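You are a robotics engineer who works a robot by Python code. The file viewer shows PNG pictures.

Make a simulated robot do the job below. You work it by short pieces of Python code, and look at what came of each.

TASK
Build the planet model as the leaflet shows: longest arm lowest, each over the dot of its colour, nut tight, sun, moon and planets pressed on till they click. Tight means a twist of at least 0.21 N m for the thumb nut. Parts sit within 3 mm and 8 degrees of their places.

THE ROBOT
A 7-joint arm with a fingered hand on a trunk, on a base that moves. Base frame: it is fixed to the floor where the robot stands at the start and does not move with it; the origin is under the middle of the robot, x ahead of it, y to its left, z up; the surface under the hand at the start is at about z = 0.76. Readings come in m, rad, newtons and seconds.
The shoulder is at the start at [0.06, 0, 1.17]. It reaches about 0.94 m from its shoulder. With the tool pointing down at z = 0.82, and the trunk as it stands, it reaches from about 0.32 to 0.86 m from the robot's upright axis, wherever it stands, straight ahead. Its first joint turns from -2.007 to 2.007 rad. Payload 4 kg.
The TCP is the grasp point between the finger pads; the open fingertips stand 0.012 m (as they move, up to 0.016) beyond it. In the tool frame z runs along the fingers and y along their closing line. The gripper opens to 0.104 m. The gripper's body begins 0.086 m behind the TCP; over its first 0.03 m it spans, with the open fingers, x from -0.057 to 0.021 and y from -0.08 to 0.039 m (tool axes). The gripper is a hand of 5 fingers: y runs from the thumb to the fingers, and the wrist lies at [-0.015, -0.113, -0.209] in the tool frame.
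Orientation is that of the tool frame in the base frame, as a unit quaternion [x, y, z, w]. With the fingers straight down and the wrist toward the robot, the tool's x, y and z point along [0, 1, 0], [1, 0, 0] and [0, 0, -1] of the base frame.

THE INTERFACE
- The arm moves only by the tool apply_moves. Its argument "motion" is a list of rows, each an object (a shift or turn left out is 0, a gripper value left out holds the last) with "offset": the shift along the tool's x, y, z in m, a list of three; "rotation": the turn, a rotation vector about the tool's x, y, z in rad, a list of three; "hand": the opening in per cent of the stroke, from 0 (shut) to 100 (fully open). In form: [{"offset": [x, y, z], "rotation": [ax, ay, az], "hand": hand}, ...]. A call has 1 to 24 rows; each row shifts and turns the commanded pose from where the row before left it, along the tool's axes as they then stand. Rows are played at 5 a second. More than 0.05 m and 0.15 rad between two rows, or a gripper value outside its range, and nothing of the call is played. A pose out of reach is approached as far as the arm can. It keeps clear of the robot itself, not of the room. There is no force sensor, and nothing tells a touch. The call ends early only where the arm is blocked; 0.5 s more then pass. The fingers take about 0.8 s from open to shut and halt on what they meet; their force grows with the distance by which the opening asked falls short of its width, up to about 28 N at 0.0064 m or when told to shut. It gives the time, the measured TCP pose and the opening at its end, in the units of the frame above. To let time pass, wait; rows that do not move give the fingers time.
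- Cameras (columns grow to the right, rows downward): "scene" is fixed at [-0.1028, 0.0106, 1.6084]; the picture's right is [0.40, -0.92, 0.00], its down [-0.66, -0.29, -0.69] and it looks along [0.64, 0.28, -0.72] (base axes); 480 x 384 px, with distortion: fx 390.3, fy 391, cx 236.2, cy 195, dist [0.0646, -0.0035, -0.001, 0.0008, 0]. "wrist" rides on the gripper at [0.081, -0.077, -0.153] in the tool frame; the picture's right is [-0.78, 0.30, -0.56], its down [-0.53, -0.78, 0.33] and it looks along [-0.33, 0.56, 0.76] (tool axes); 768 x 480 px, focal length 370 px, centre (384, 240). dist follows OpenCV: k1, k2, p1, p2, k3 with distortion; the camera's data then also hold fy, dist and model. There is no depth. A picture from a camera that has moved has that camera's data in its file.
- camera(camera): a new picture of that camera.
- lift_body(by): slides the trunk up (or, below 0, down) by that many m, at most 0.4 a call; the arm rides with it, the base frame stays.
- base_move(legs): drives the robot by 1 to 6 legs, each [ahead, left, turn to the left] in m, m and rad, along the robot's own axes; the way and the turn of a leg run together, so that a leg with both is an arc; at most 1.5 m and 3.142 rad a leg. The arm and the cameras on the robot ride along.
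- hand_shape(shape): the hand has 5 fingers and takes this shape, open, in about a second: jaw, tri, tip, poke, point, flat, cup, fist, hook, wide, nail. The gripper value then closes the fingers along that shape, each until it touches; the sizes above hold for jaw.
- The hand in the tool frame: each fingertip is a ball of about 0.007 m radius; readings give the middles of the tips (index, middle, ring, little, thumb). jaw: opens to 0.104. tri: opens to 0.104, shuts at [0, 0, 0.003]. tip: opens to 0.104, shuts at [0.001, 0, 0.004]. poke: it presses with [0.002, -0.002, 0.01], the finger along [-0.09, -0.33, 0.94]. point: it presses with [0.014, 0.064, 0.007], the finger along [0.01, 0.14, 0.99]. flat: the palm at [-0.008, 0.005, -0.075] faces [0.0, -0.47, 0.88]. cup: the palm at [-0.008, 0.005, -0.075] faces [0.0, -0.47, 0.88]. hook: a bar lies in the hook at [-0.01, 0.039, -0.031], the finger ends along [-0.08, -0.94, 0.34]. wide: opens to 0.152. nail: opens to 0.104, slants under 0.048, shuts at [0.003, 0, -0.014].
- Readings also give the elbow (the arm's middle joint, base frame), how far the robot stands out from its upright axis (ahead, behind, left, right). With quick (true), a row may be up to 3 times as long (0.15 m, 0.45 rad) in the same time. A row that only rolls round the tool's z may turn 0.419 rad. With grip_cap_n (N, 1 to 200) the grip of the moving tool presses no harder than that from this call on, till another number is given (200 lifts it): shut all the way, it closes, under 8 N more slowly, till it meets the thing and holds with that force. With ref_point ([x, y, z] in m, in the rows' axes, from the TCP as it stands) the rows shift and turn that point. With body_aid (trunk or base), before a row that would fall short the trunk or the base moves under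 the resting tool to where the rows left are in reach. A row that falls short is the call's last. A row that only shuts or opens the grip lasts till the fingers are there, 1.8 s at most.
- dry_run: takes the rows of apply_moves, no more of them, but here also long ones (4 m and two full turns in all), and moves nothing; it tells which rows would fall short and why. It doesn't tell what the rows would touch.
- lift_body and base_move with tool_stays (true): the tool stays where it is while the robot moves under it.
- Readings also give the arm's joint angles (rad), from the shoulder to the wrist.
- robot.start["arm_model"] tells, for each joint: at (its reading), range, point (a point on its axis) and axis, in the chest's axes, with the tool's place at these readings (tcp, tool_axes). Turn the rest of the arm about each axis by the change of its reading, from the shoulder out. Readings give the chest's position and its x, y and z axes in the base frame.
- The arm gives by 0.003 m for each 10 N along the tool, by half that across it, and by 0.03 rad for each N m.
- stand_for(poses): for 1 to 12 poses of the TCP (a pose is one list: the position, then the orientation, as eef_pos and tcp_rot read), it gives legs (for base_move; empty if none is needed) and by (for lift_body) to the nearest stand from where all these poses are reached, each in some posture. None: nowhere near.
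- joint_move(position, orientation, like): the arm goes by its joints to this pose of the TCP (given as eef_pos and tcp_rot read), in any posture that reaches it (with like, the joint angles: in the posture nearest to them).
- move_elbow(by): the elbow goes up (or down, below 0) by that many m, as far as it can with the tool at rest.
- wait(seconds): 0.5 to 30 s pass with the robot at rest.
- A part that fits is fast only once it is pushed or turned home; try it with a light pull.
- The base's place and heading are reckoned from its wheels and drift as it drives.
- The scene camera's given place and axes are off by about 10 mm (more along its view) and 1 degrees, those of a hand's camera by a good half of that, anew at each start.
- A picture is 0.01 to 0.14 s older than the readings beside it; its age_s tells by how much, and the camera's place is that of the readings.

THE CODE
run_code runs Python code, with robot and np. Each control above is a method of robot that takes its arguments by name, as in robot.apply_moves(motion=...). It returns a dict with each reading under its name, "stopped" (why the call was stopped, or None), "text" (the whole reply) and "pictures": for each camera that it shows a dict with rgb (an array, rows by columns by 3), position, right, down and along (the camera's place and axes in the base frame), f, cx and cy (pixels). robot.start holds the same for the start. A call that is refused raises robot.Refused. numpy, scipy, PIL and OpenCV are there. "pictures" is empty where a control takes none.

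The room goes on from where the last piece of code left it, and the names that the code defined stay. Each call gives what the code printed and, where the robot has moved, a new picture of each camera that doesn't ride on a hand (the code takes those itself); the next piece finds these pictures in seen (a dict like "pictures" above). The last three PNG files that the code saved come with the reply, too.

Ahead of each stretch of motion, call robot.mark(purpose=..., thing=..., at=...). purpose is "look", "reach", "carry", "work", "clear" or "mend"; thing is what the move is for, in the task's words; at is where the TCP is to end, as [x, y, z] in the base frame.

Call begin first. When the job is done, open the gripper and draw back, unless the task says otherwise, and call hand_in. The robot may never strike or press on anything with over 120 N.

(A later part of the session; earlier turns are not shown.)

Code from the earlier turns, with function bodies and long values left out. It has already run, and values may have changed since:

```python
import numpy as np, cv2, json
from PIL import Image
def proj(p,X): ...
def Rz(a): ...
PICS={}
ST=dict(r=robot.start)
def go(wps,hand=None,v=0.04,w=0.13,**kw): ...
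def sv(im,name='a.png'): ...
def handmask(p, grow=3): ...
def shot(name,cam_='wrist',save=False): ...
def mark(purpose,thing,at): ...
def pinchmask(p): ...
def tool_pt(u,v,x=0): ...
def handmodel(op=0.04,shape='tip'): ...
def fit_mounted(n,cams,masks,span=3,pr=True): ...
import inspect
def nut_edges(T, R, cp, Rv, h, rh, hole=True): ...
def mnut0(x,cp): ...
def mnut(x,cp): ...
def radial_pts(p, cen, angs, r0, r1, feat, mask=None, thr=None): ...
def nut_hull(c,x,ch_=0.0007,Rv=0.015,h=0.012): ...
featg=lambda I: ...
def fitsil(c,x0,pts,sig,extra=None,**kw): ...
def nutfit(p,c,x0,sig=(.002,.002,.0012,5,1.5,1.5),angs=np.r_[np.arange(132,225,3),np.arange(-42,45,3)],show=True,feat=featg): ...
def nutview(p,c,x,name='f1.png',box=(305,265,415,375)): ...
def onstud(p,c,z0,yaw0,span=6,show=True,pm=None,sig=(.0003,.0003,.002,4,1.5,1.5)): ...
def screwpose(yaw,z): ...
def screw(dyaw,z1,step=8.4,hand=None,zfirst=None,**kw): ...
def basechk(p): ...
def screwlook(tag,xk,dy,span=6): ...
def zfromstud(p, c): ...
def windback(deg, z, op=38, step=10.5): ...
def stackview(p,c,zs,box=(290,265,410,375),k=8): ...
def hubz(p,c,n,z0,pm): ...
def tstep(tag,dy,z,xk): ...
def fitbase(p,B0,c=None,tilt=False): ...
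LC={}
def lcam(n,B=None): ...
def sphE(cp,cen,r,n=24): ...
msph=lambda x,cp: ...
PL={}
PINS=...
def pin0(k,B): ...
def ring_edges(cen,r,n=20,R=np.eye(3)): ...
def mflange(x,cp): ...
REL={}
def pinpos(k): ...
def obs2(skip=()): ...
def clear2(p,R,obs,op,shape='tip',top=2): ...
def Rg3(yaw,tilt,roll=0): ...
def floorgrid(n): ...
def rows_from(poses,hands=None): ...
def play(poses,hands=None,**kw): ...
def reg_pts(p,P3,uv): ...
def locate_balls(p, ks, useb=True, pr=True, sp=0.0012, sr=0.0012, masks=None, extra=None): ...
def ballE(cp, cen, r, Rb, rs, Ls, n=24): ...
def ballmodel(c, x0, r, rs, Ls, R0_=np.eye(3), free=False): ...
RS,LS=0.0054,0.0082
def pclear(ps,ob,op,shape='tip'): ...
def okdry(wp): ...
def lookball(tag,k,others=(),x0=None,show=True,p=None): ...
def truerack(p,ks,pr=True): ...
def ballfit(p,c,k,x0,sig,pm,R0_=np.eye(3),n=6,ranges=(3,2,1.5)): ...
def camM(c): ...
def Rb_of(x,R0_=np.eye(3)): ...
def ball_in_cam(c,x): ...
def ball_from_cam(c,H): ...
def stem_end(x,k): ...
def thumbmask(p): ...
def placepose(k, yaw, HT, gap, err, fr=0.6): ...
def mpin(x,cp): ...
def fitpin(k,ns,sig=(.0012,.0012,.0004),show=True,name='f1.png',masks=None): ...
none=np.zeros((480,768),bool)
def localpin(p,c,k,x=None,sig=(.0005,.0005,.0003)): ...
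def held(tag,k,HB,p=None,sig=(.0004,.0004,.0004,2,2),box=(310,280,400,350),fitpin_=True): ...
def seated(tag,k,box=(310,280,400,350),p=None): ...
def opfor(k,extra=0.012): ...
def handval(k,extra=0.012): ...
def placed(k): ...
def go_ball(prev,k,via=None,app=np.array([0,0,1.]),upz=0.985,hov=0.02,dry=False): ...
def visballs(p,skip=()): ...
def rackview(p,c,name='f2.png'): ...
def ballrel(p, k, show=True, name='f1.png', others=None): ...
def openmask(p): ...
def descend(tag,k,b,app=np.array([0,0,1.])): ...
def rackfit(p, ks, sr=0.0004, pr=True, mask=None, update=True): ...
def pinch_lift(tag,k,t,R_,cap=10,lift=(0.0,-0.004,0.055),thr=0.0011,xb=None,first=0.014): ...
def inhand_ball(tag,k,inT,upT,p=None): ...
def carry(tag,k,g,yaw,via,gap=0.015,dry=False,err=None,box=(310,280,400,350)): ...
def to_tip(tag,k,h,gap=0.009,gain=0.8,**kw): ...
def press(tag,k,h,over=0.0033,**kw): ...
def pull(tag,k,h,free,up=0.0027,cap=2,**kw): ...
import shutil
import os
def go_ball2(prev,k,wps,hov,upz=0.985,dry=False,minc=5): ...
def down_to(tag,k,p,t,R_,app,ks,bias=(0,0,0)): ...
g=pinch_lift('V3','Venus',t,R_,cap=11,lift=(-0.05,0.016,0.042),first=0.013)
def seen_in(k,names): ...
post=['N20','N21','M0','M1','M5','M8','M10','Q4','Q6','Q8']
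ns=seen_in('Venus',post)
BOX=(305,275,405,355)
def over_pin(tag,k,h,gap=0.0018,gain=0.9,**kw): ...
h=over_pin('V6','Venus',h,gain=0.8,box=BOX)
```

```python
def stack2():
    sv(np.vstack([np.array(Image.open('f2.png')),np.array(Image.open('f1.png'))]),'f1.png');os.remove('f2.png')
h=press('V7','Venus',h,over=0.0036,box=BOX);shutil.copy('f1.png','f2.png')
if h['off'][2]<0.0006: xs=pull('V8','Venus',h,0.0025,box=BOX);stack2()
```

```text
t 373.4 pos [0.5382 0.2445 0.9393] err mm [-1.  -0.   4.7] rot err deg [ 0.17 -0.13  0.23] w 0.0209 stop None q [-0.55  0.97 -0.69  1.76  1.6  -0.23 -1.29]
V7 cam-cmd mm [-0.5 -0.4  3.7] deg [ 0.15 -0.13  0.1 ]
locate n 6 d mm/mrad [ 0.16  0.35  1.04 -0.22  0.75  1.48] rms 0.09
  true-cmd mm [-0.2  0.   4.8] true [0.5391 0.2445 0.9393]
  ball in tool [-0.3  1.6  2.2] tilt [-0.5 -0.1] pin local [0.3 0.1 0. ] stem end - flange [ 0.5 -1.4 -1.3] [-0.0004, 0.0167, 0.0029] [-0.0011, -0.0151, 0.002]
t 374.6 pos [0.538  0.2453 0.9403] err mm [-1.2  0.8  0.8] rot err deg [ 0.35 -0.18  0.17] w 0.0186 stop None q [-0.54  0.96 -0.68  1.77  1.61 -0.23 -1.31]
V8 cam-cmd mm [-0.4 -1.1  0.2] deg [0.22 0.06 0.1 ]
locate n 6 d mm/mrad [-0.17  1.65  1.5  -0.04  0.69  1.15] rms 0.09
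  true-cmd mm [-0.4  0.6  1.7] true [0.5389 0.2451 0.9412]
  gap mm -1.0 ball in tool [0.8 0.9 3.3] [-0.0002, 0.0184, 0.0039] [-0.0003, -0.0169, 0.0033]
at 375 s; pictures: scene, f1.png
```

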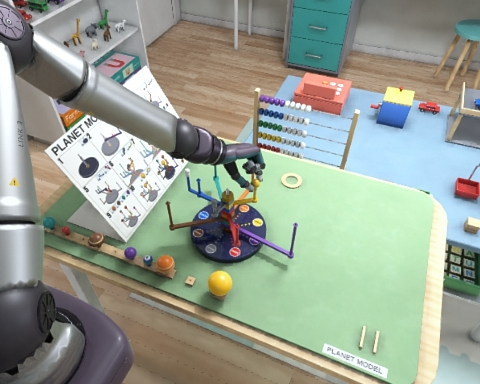

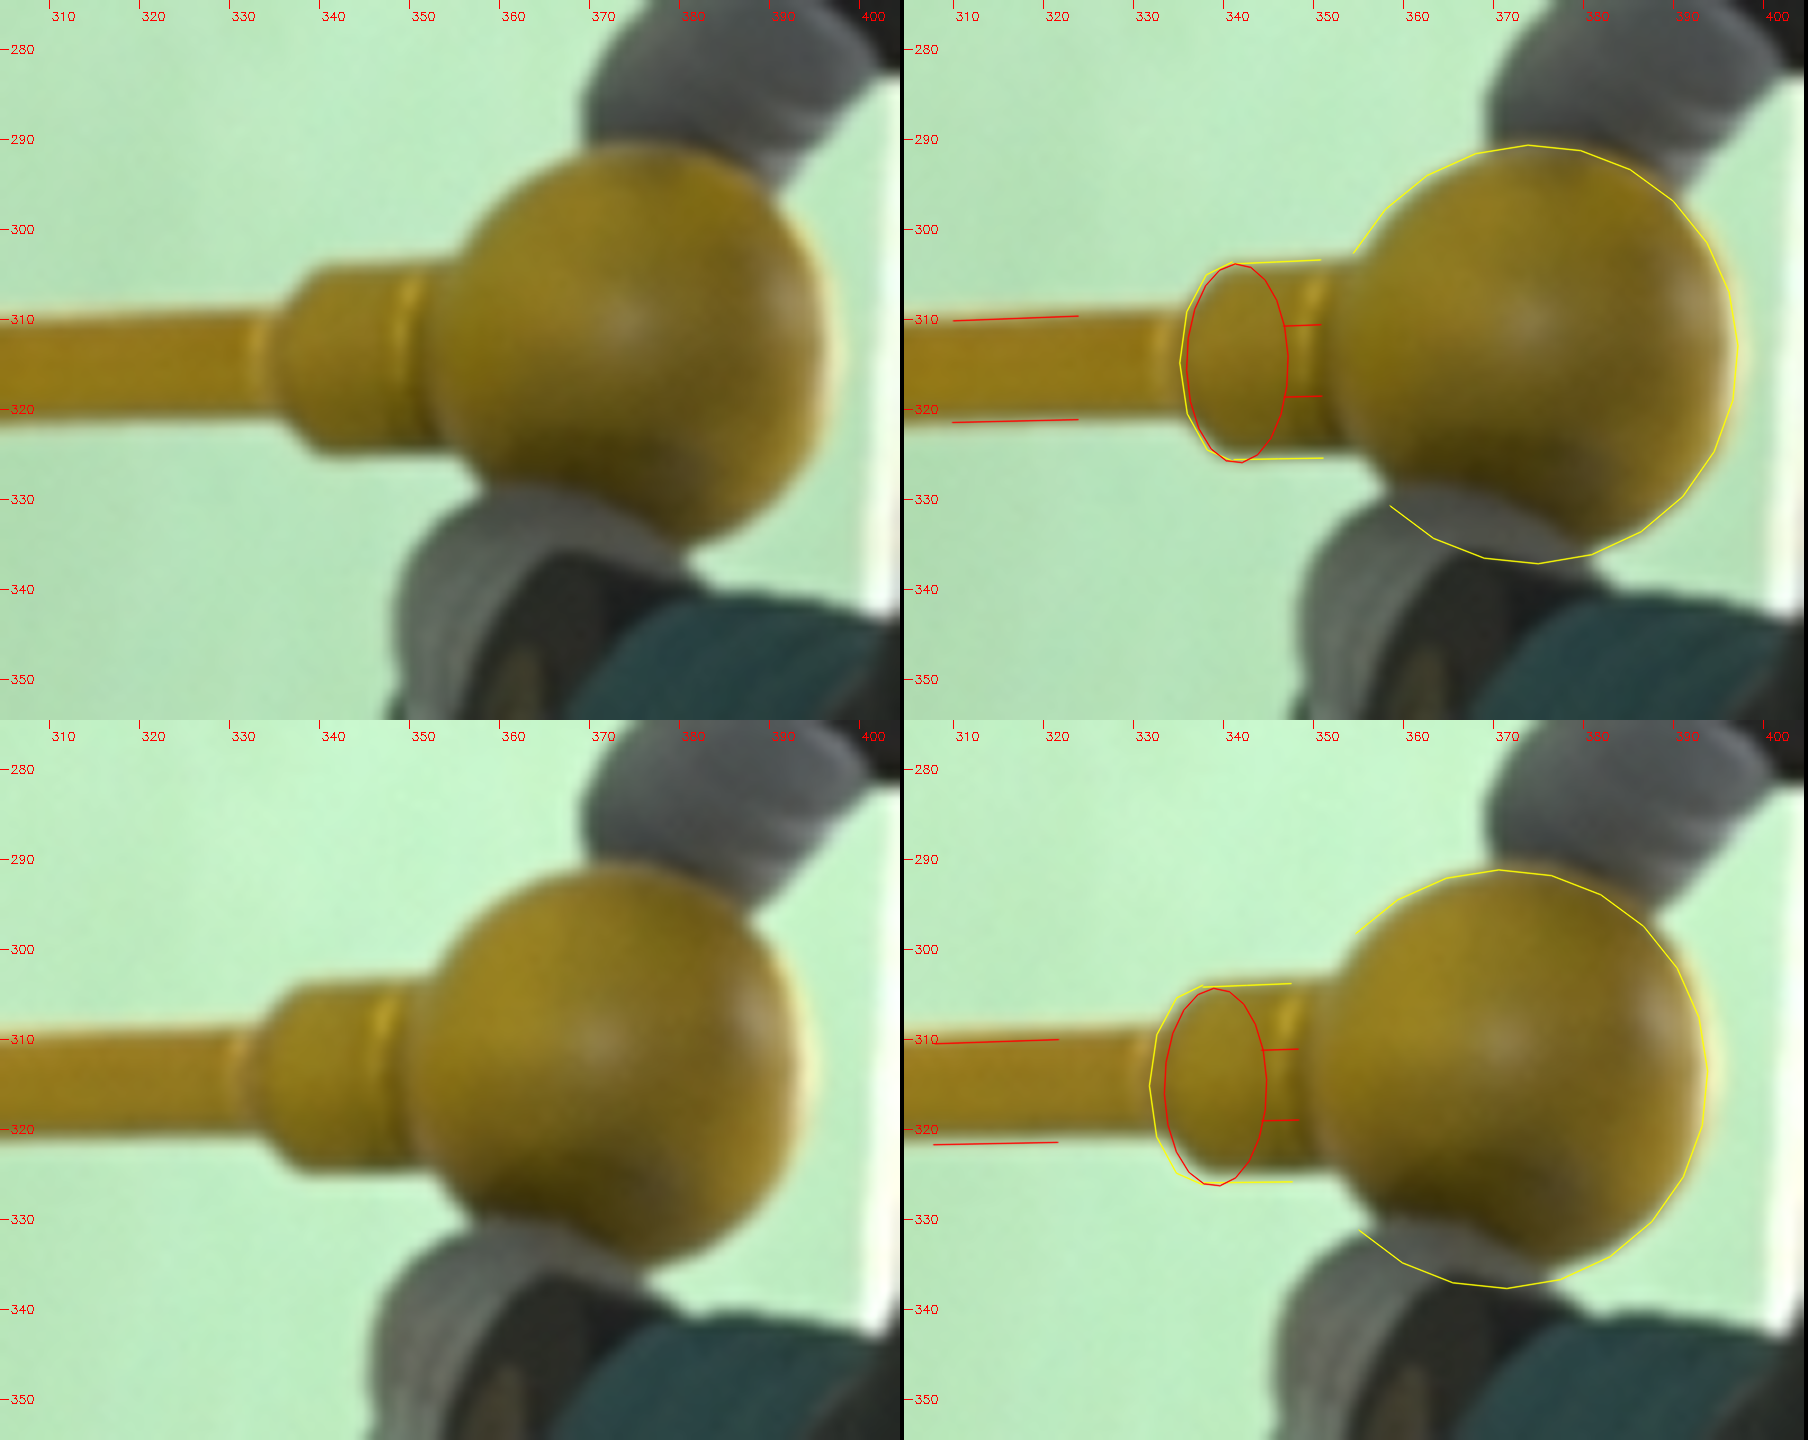

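```python
go_ball2('Venus','Earth',[(0.40,0.36,1.0),(0.328,0.43,0.93),(0,0.0,0.07)],np.array([0,0,0.024]),upz=0.99)
E1=shot('E1');ks=visballs(E1);print(ks);ks=[k for k in ks if k!='Saturn'];c,t,R_=rackfit(E1,ks,sr=0.0002,update=False);rackview(E1,c,'f1.png')
```

```text
12 [(15, 'thumb', 'Earth', 10), (26, 'thumb', 'Earth', 9), (34, 'index', 'Venus_on', 0)] ([(145, 'Mercury_on', 0), (150, 'leaf', 12)], 'joint margin', np.float64(0.32), array([-0.65,  1.04, -0.08,  2.23,  0.87, -0.74, -0.33])) down [[(27, 'thumb', 'Jupiter')], [(25, 'thumb', 'Jupiter')], [(19, 'index', 'table')]] lift [(22, 'thumb', 'Jupiter')]
t 376.1 pos [0.5379 0.2451 0.9402] err mm [-1.3  0.6  0.7] rot err deg [ 0.35 -0.18  0.17] w 0.0326 stop None q [-0.54  0.96 -0.68  1.77  1.61 -0.23 -1.31]
t 379.1 pos [0.3251 0.4394 0.8221] err mm [ 2.   0.7 -0.1] rot err deg [ 0.05 -0.07 -0.08] w 0.0326 stop None q [-0.72  0.96 -0.15  2.27  0.88 -0.67 -0.32]
E1 cam-cmd mm [0.9 1.4 0.7] deg [ 0.14  0.01 -0.06]
['Neptune', 'sun', 'Earth']
rackfit d [-0.3 -1.3  0.1  8.  -0.1  0.2] radii {'Neptune': np.float64(14.65), 'sun': np.float64(27.74), 'Earth': np.float64(11.62)} true-cmd [ 0.7  1.  -0.2]
at 379 s; pictures: scene, f1.png
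```

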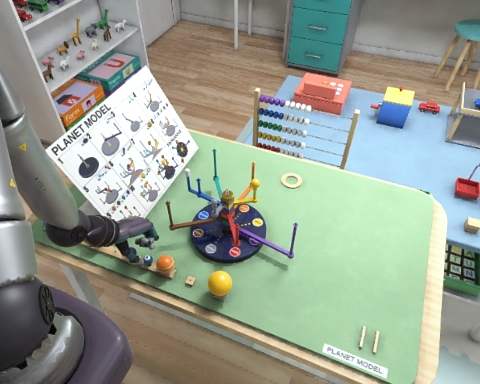

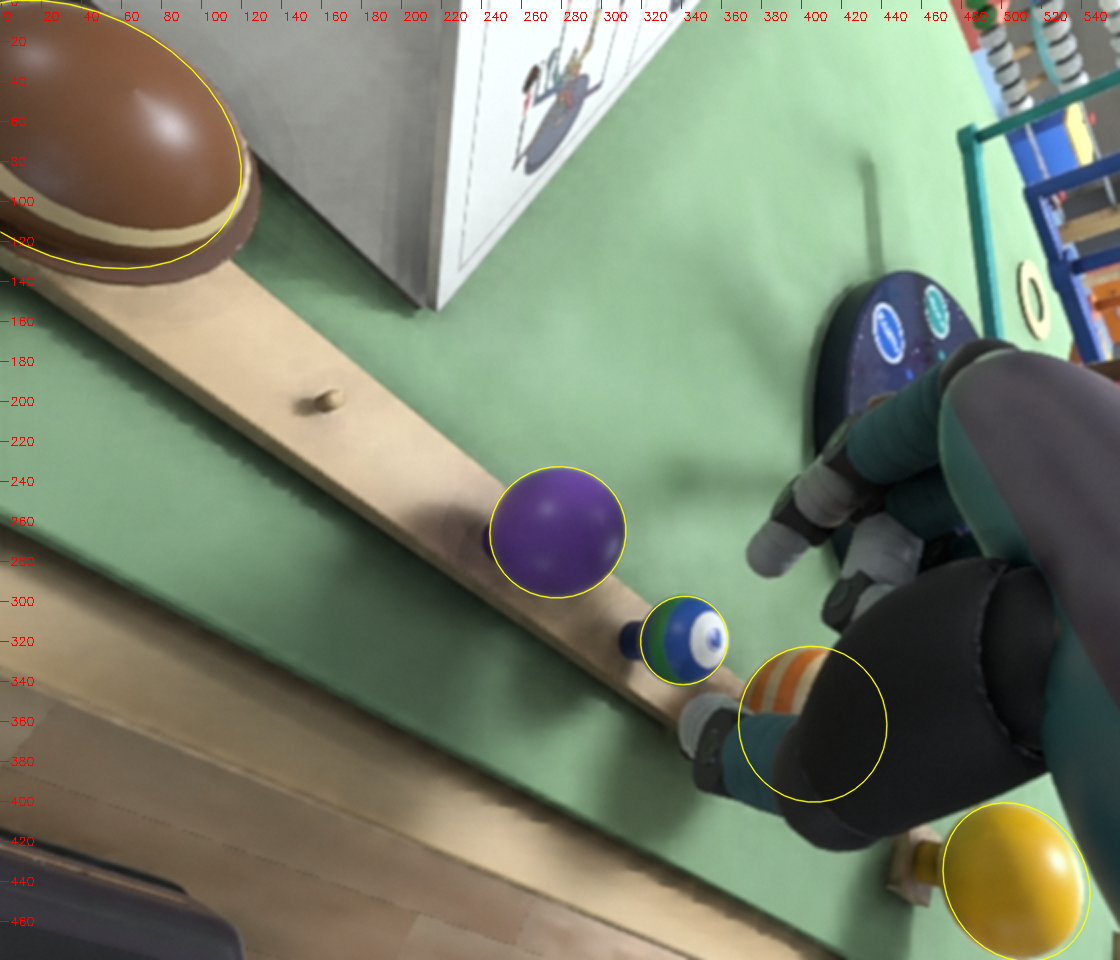

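```python
src=inspect.getsource(rackfit).replace("np.r_[PL[k][:2],0.786+r]","np.r_[PL[k][:2],(0.7881 if k=='sun' else 0.786)+r]").replace("PL[k][2]=0.786+r","PL[k][2]=(0.7881 if k=='sun' else 0.786)+r");exec(src)
c,t,R_=rackfit(E1,['Neptune','Earth','sun','Jupiter'],sr=0.0002,update=False)
E2,c,t,R_=down_to('E2','Earth',E1,t,R_,[0,0,1.],['Neptune','Earth','sun','Jupiter'],bias=(-0.0004,0,0.0008))
g=pinch_lift('E3','Earth',t,R_,cap=11,lift=(0.004,0.0,0.055))
```

```text
rackfit d [-0.4 -0.2 -0.3  0.6  0.2  1.1] radii {'Neptune': np.float64(14.65), 'Earth': np.float64(11.7), 'sun': np.float64(27.62), 'Jupiter': np.float64(21.71)} true-cmd [0.6 1.3 0.3]
t 380.1 pos [0.3215 0.438  0.8016] err mm [-1.2  0.7  1.9] rot err deg [ 0.13  0.01 -0.09] w 0.0326 stop None q [-0.7   1.04 -0.13  2.24  0.84 -0.71 -0.28]
E2 cam-cmd mm [-0.8  0.3  1.5] deg [ 0.04  0.07 -0.09]
rackfit d [ 0.9 -0.1  0.6  2.5 -0.   1. ] radii {'Neptune': np.float64(14.69), 'Earth': np.float64(11.65), 'sun': np.float64(27.5), 'Jupiter': np.float64(21.96)} true-cmd [0.2 0.6 1.7]
ball in tool [ 1.4 -0.2  3.5]
left to go (tool) [1.  0.  0.3]
t 381.5 pos [0.3215 0.4379 0.8016] err mm [-1.2  0.6  1.9] rot err deg [ 0.05 -0.07 -0.08] w 0.0213 stop None q [-0.7   1.04 -0.13  2.24  0.84 -0.71 -0.28]
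[-0.0001, 0.0177, 0.004] [-0.0008, -0.0171, 0.003]
t 383.0 pos [0.3258 0.437  0.8563] err mm [-0.9 -0.4  1.6] rot err deg [ 0.05 -0.07 -0.08] w 0.0205 stop None q [-0.74  0.84 -0.19  2.31  0.93 -0.61 -0.41]
E3 cam-cmd mm [-0.3 -0.5  1. ] deg [ 0.13  0.01 -0.01]
scores [23, 23, 23, 23, 23]
fit [ 0.3269  0.4369  0.8526 -0.2058  0.4302] sd [0.0002 0.0002 0.0003 0.5742 0.5182] med 0.14 34
in tool [ 1.4 -0.2  3.5] -> [1.1 0.5 2.9] tilt [-0.2  0.4] [-0.0001, 0.0177, 0.004] [-0.0008, -0.0171, 0.003]
at 383 s; pictures: scene, f2.png, f1.png
```

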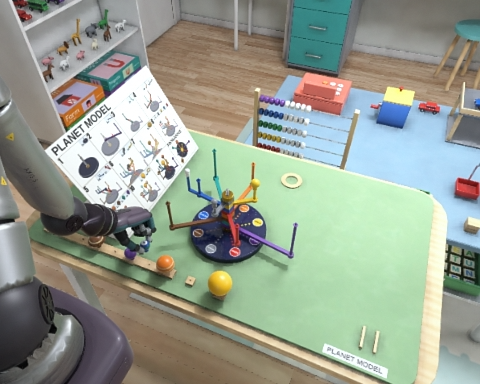

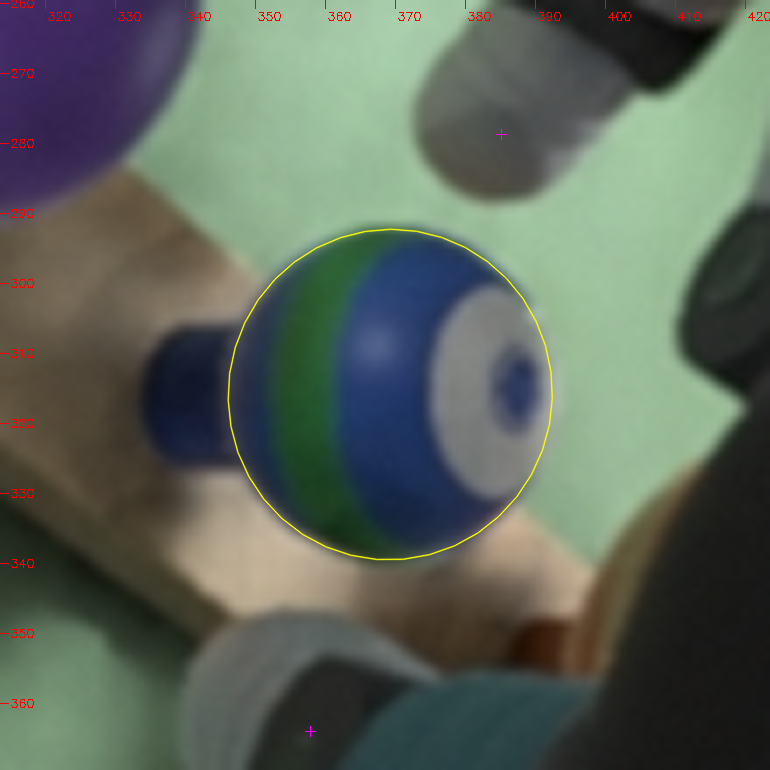

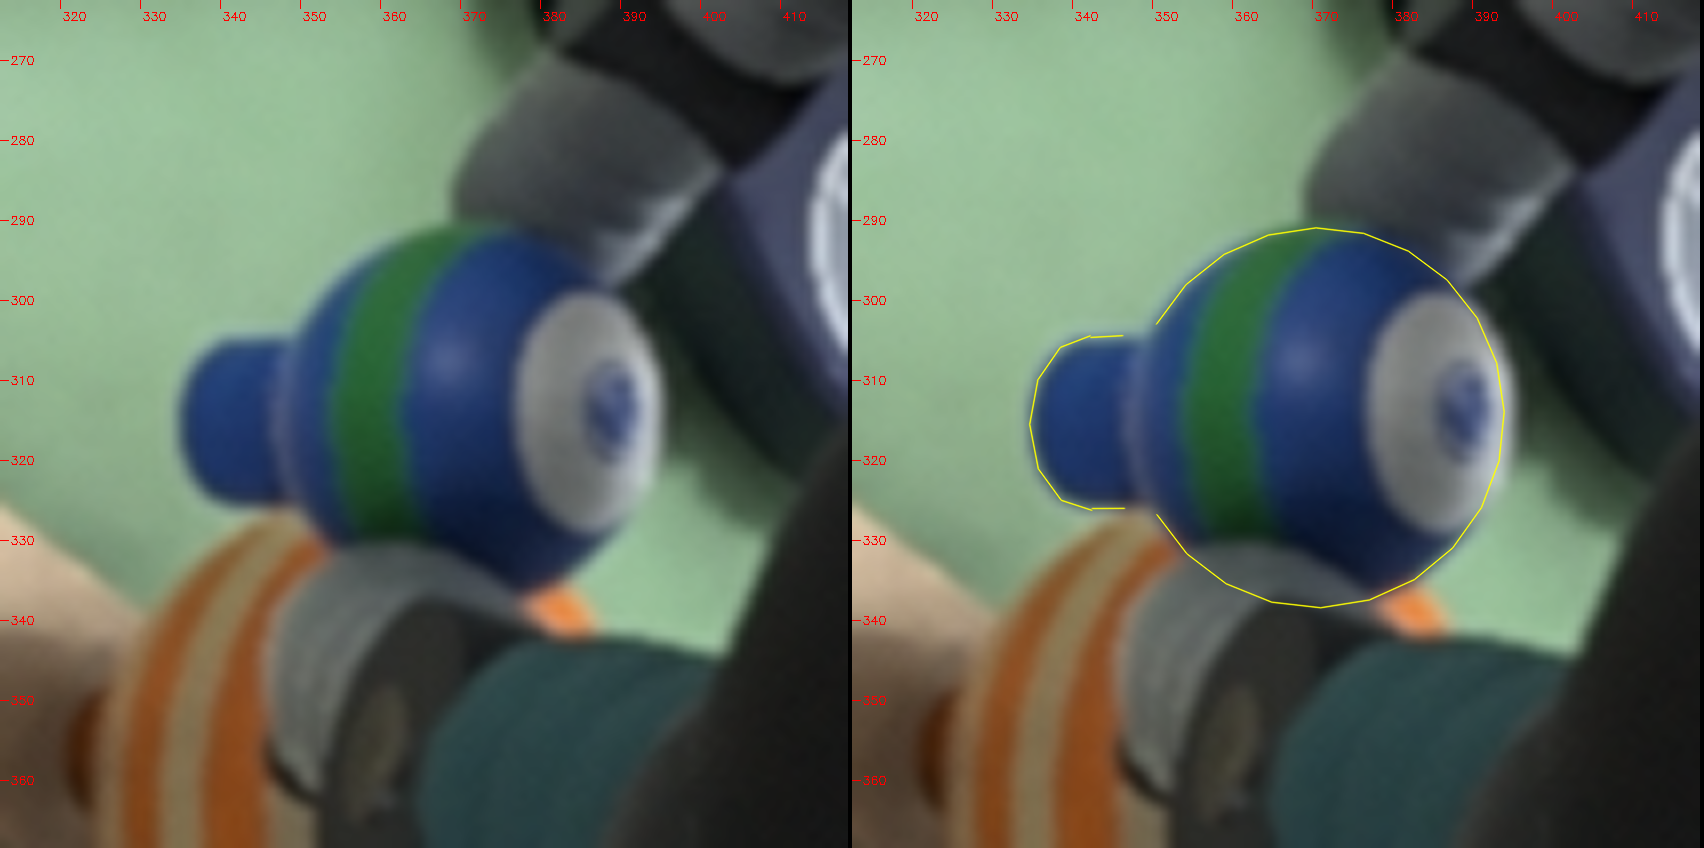

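```python
ERR=np.array([-0.0005,0.0002,0.0022])
h=carry('E4','Earth',g,-15,[((0.335,0.43,0.97),0),((0.44,0.40,1.0),1)],gap=0.016,box=BOX);shutil.copy('f1.png','f2.png')
if np.abs(h['off'][:2]).max()<0.004: h=to_tip('E5','Earth',h,gap=0.0097,gain=0.6,box=BOX);stack2()
```

```text
9 [(21, 'thumb', 'moon_on', 9), (26, 'thumb', 'moon_on', 8), (34, 'thumb', 'moon_on', 7)] ([(177, 'leaf', 0), (181, 'Saturn_rod', 8)], 'joint margin', np.float64(0.32), array([-0.35,  0.72, -0.12,  1.77,  1.91, -0.52, -1.66])) ball (20, 'moon_on', 8) open at pin [(26, 'thumb', 'moon_on'), (30, 'thumb', 'moon_rod')]
t 385.3 pos [0.514  0.3877 0.9585] err mm [-0.9  1.7  2.5] rot err deg [-0.12  0.06 -0.07] w 0.0204 stop None q [-0.52  0.73 -0.34  1.78  2.1  -0.43 -1.77]
E4 cam-cmd mm [-0.7  1.7  1.3] deg [-0.07  0.05  0.01]
locate n 14 d mm/mrad [-0.2  -0.28  0.95 -0.66  0.23  1.59] rms 0.15
  true-cmd mm [-0.7  1.4  2.3] true [0.5142 0.3874 0.9583]
  ball in tool [1.  0.7 2.8] tilt [-1.2  0.3] pin local [-0.5 -0.1 -0. ] stem end - flange [ 0.5  0.8 16.3] [-0.0001, 0.0177, 0.004] [-0.0008, -0.0171, 0.003]
t 386.1 pos [0.5143 0.3867 0.9519] err mm [-0.2  1.2  2.5] rot err deg [-0.12  0.06 -0.07] w 0.0204 stop None q [-0.53  0.75 -0.35  1.78  2.09 -0.41 -1.74]
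E5 cam-cmd mm [-0.4 -0.8  1.7] deg [-0.05  0.03  0.12]
locate n 13 d mm/mrad [ 0.6   0.91  0.65 -0.1   0.12  0.49] rms 0.14
  true-cmd mm [0.2 0.1 2.3] true [0.5147 0.3856 0.9517]
  ball in tool [1.  0.7 2.7] tilt [-1.2 -0.1] pin local [-0.5 -0.1  0. ] stem end - flange [ 1.3 -1.   9.7] [-0.0001, 0.0177, 0.004] [-0.0008, -0.0171, 0.003]
at 386 s; pictures: scene, f1.png
```

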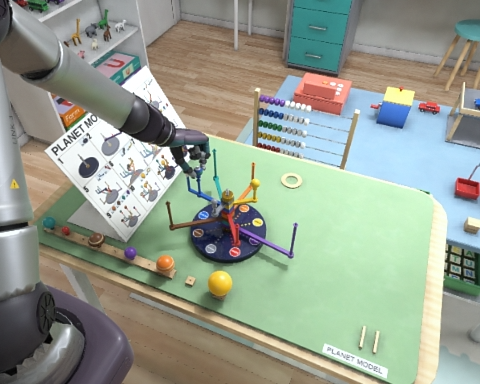

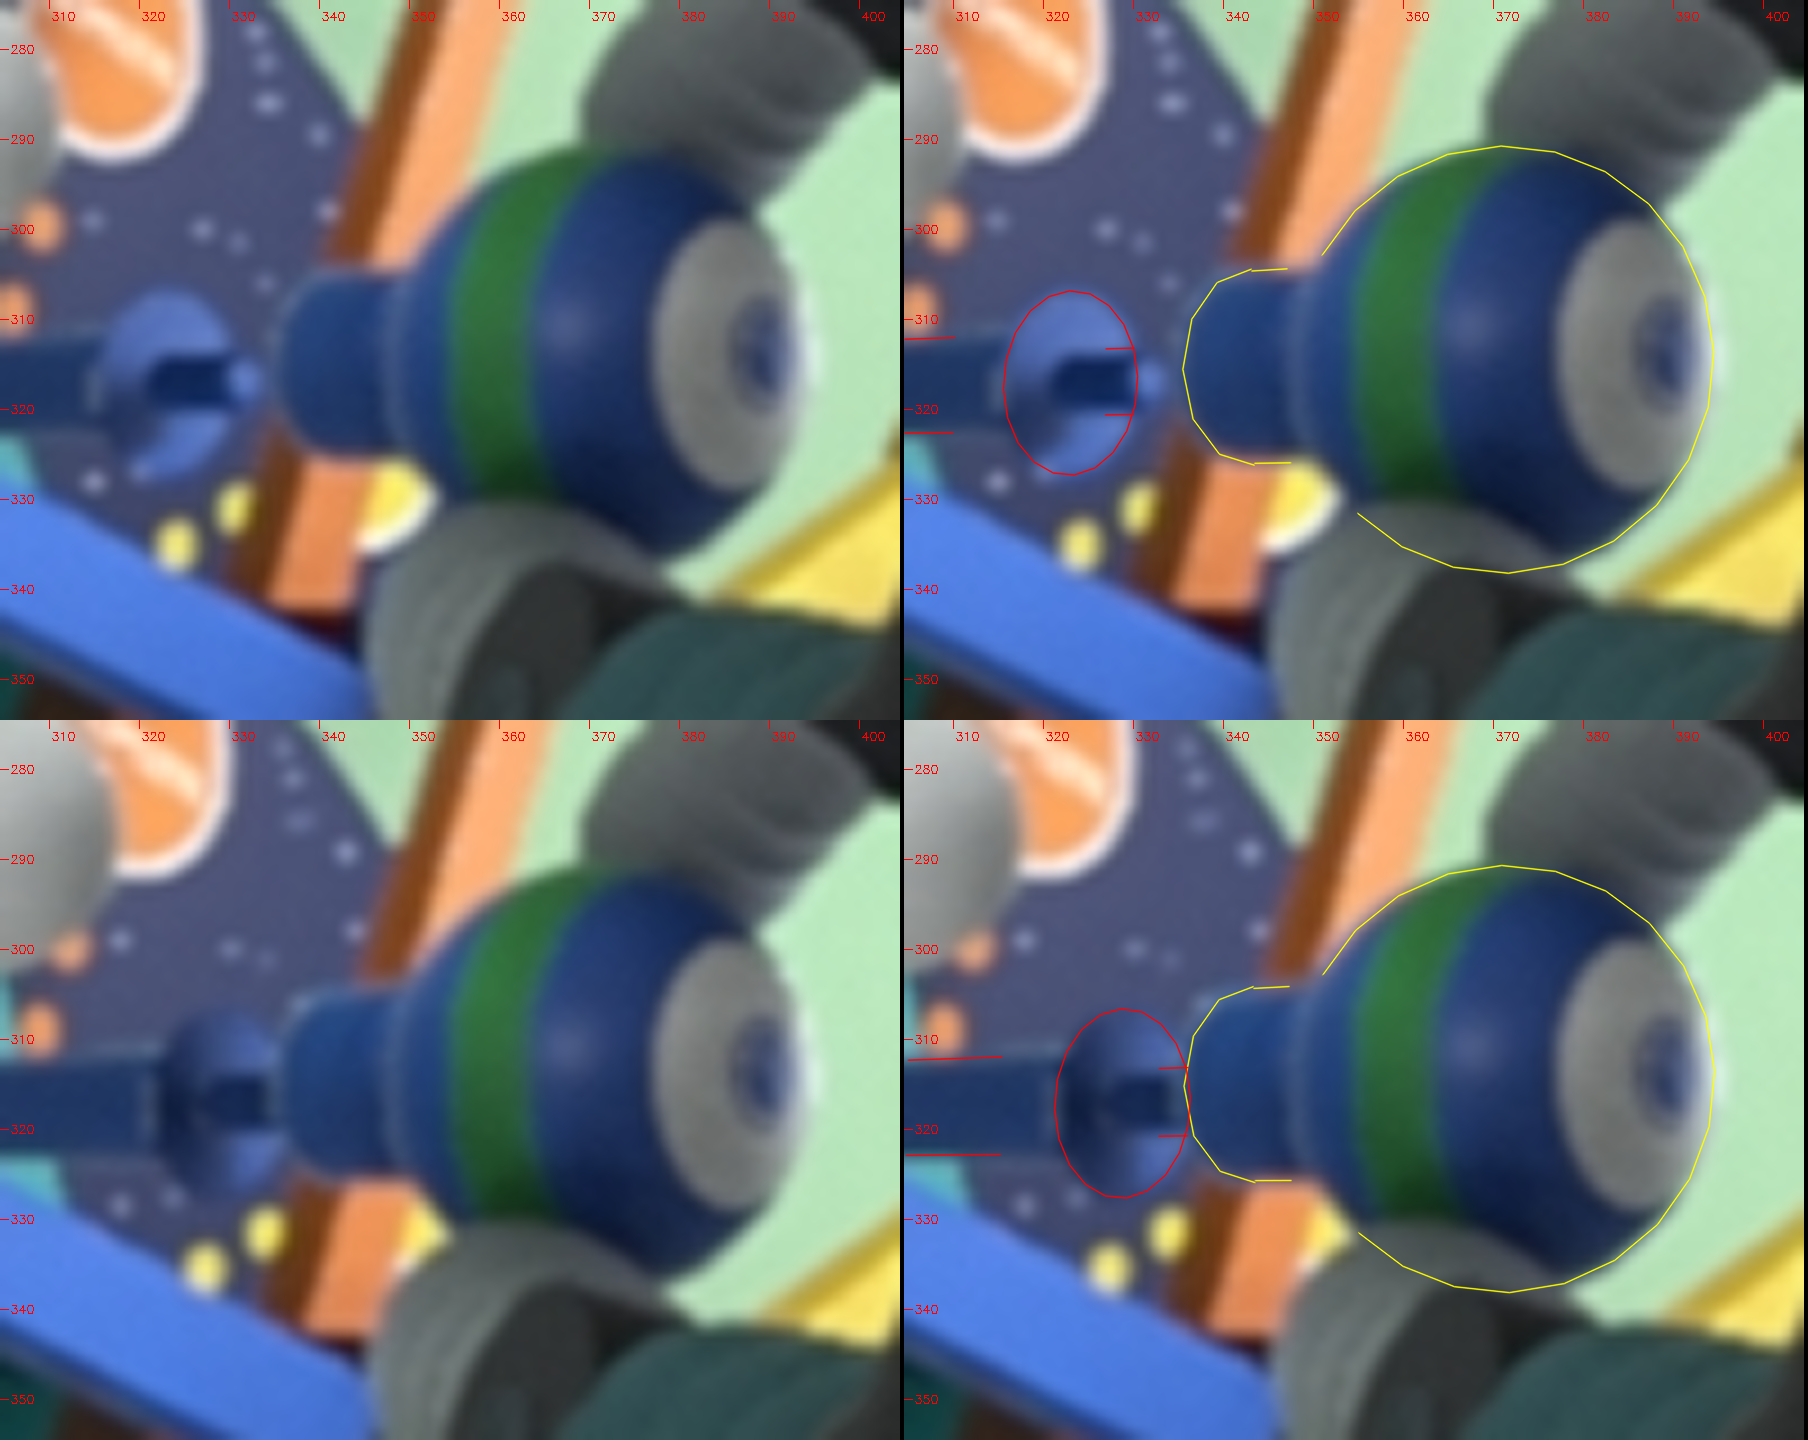

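```python
import inspect
h=over_pin('E6','Earth',h,gain=0.75,box=BOX);print(h['err']*1e3)
```

```text
t 387.4 pos [0.5131 0.3855 0.9442] err mm [-0.5 -0.7  2.8] rot err deg [-0.05 -0.03 -0.06] w 0.0204 stop None q [-0.54  0.77 -0.36  1.78  2.07 -0.39 -1.71]
E6 cam-cmd mm [ 0.5 -1.4  2.1] deg [-0.12 -0.11 -0.01]
locate n 13 d mm/mrad [-0.62  1.12  0.19 -0.24  1.14  2.27] rms 0.14
  true-cmd mm [ 0.1 -0.2  2.2] true [0.5137 0.386  0.9437]
  ball in tool [1.  0.6 2.8] tilt [-1.3  1.3] pin local [-0.   0.1 -0. ] stem end - flange [-0.9 -0.8  1.7] [-0.0001, 0.0177, 0.004] [-0.0008, -0.0171, 0.003]
[ 0.1065 -0.1838  2.2244]
at 387 s; pictures: scene, f1.png
```

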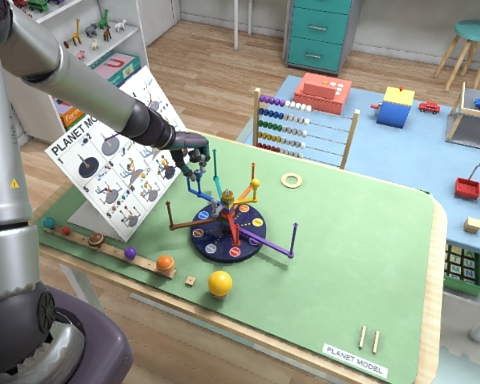

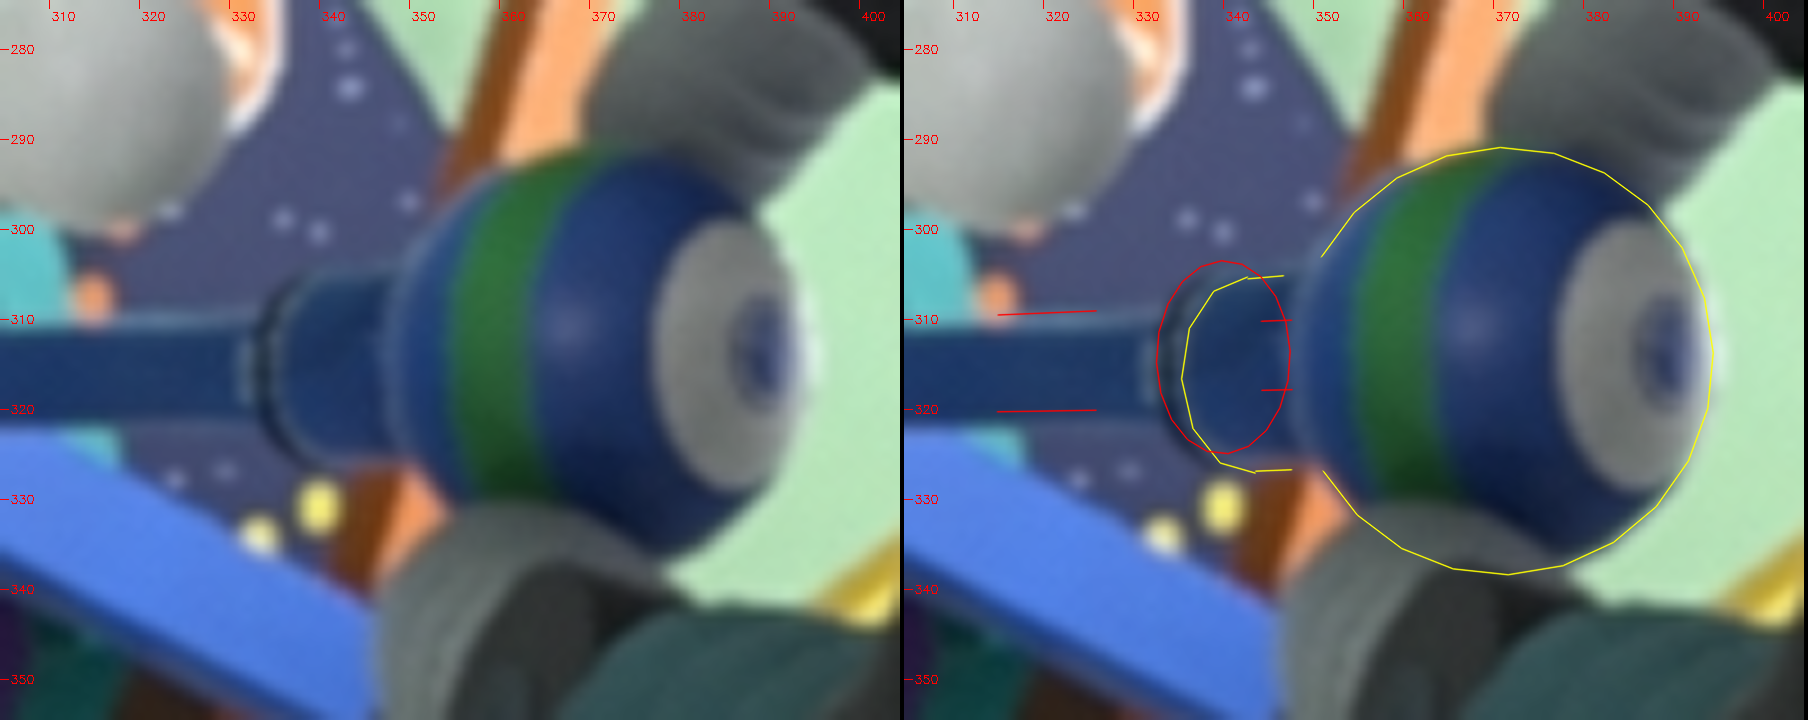

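```python
h['off'][:2]*=0.5
h=press('E7','Earth',h,over=0.0036,box=BOX);shutil.copy('f1.png','f2.png');print(h['err']*1e3)
```

```text
t 388.2 pos [0.5135 0.3871 0.9403] err mm [-0.3  0.7  4.1] rot err deg [-0.34 -0.25 -0.1 ] w 0.0208 stop None q [-0.55  0.78 -0.37  1.78  2.06 -0.39 -1.7 ]
E7 cam-cmd mm [-1.3 -0.8  3.3] deg [-0.13 -0.23 -0.13]
locate n 13 d mm/mrad [ 0.75  0.87  1.29 -0.43  0.42  2.39] rms 0.16
  true-cmd mm [-0.3  0.1  4.6] true [0.5135 0.3865 0.9408]
  ball in tool [0.  0.7 2.1] tilt [-1.   1.4] pin local [-0.1 -0.  -0. ] stem end - flange [-1.1 -0.8 -0.3] [-0.0002, 0.0158, 0.0037] [-0.001, -0.0172, 0.0022]
[-0.2571  0.1462  4.5997]
at 388 s; pictures: scene, f1.png, f2.png
```

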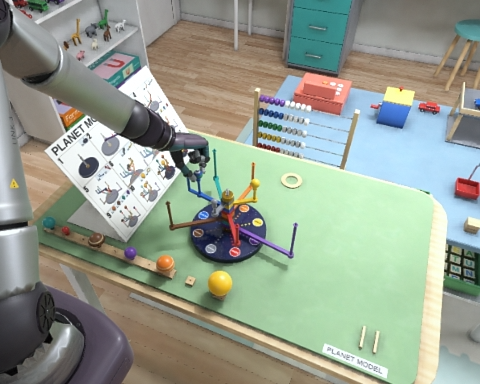

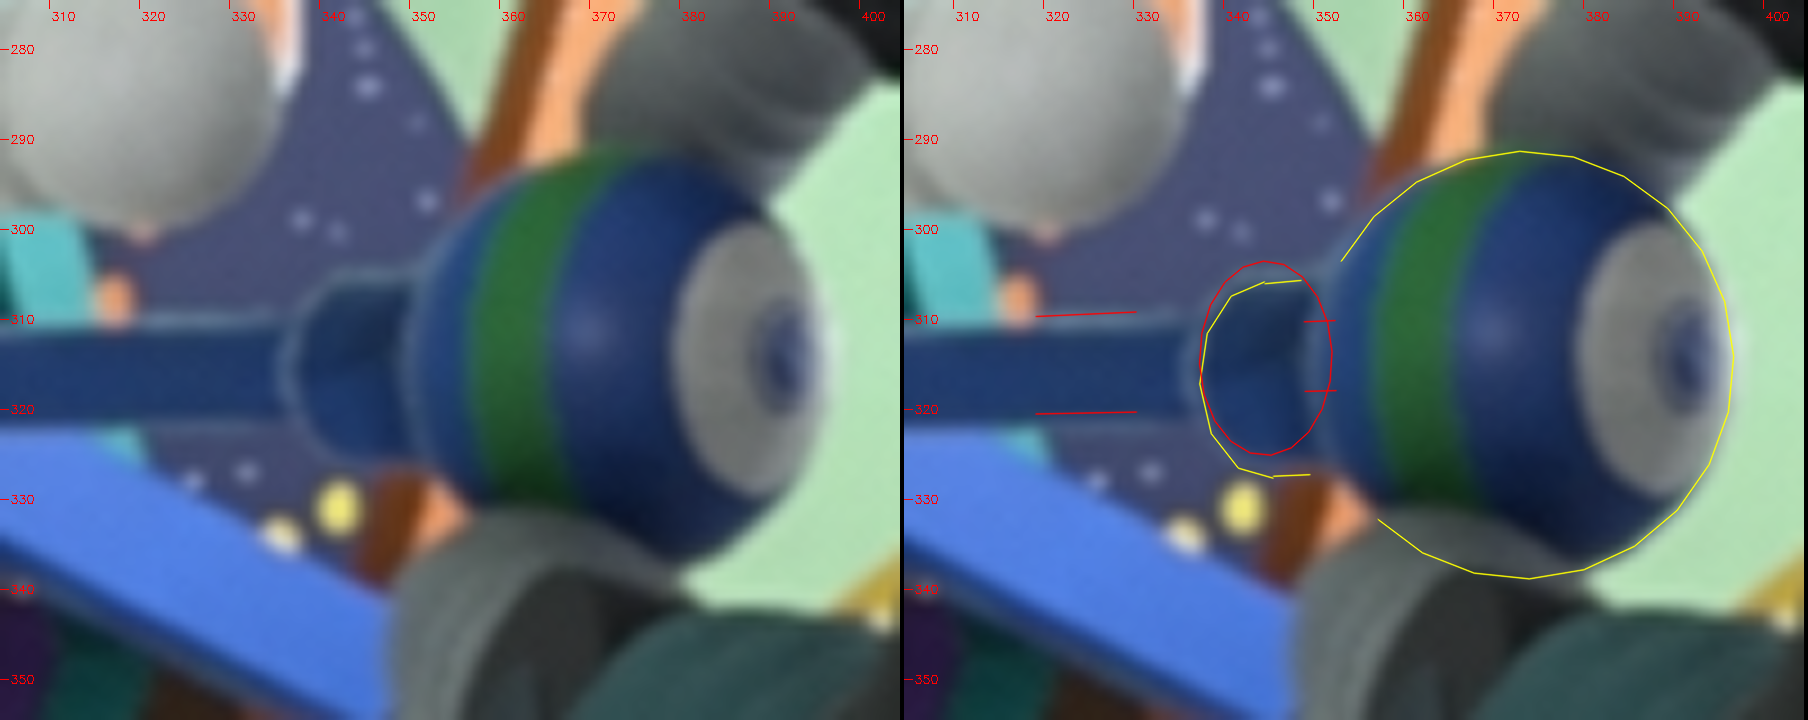

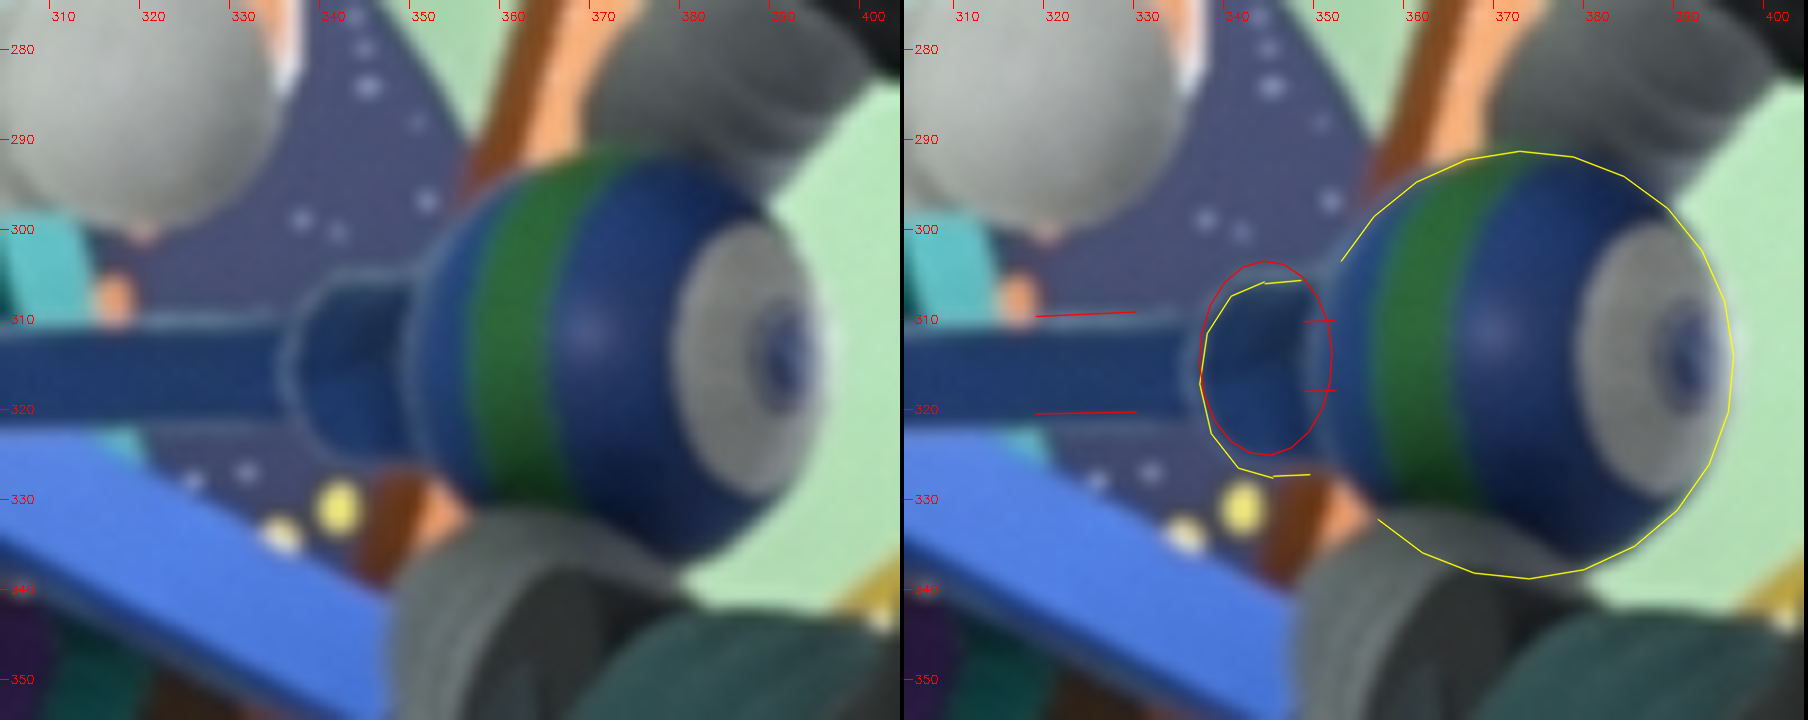

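```python
xs=pull('E8','Earth',h,0.0022,up=0.004,box=BOX);stack2()
```

```text
t 389.4 pos [0.5129 0.3859 0.9438] err mm [-0.9 -0.5  1.3] rot err deg [-0.01 -0.28 -0.02] w 0.0224 stop None q [-0.55  0.77 -0.37  1.78  2.08 -0.39 -1.72]
E8 cam-cmd mm [ 0.  -0.5  1.8] deg [-0.04 -0.11 -0.04]
locate n 14 d mm/mrad [-0.72  0.71 -0.31 -0.24  1.09  2.83] rms 0.14
  true-cmd mm [-0.4  0.3  1.5] true [0.5133 0.3867 0.9441]
  gap mm 0.7 ball in tool [1.1 1.2 4.1] [-0.0003, 0.0171, 0.0041] [-0.001, -0.018, 0.0032]
at 389 s; pictures: scene, f1.png
```

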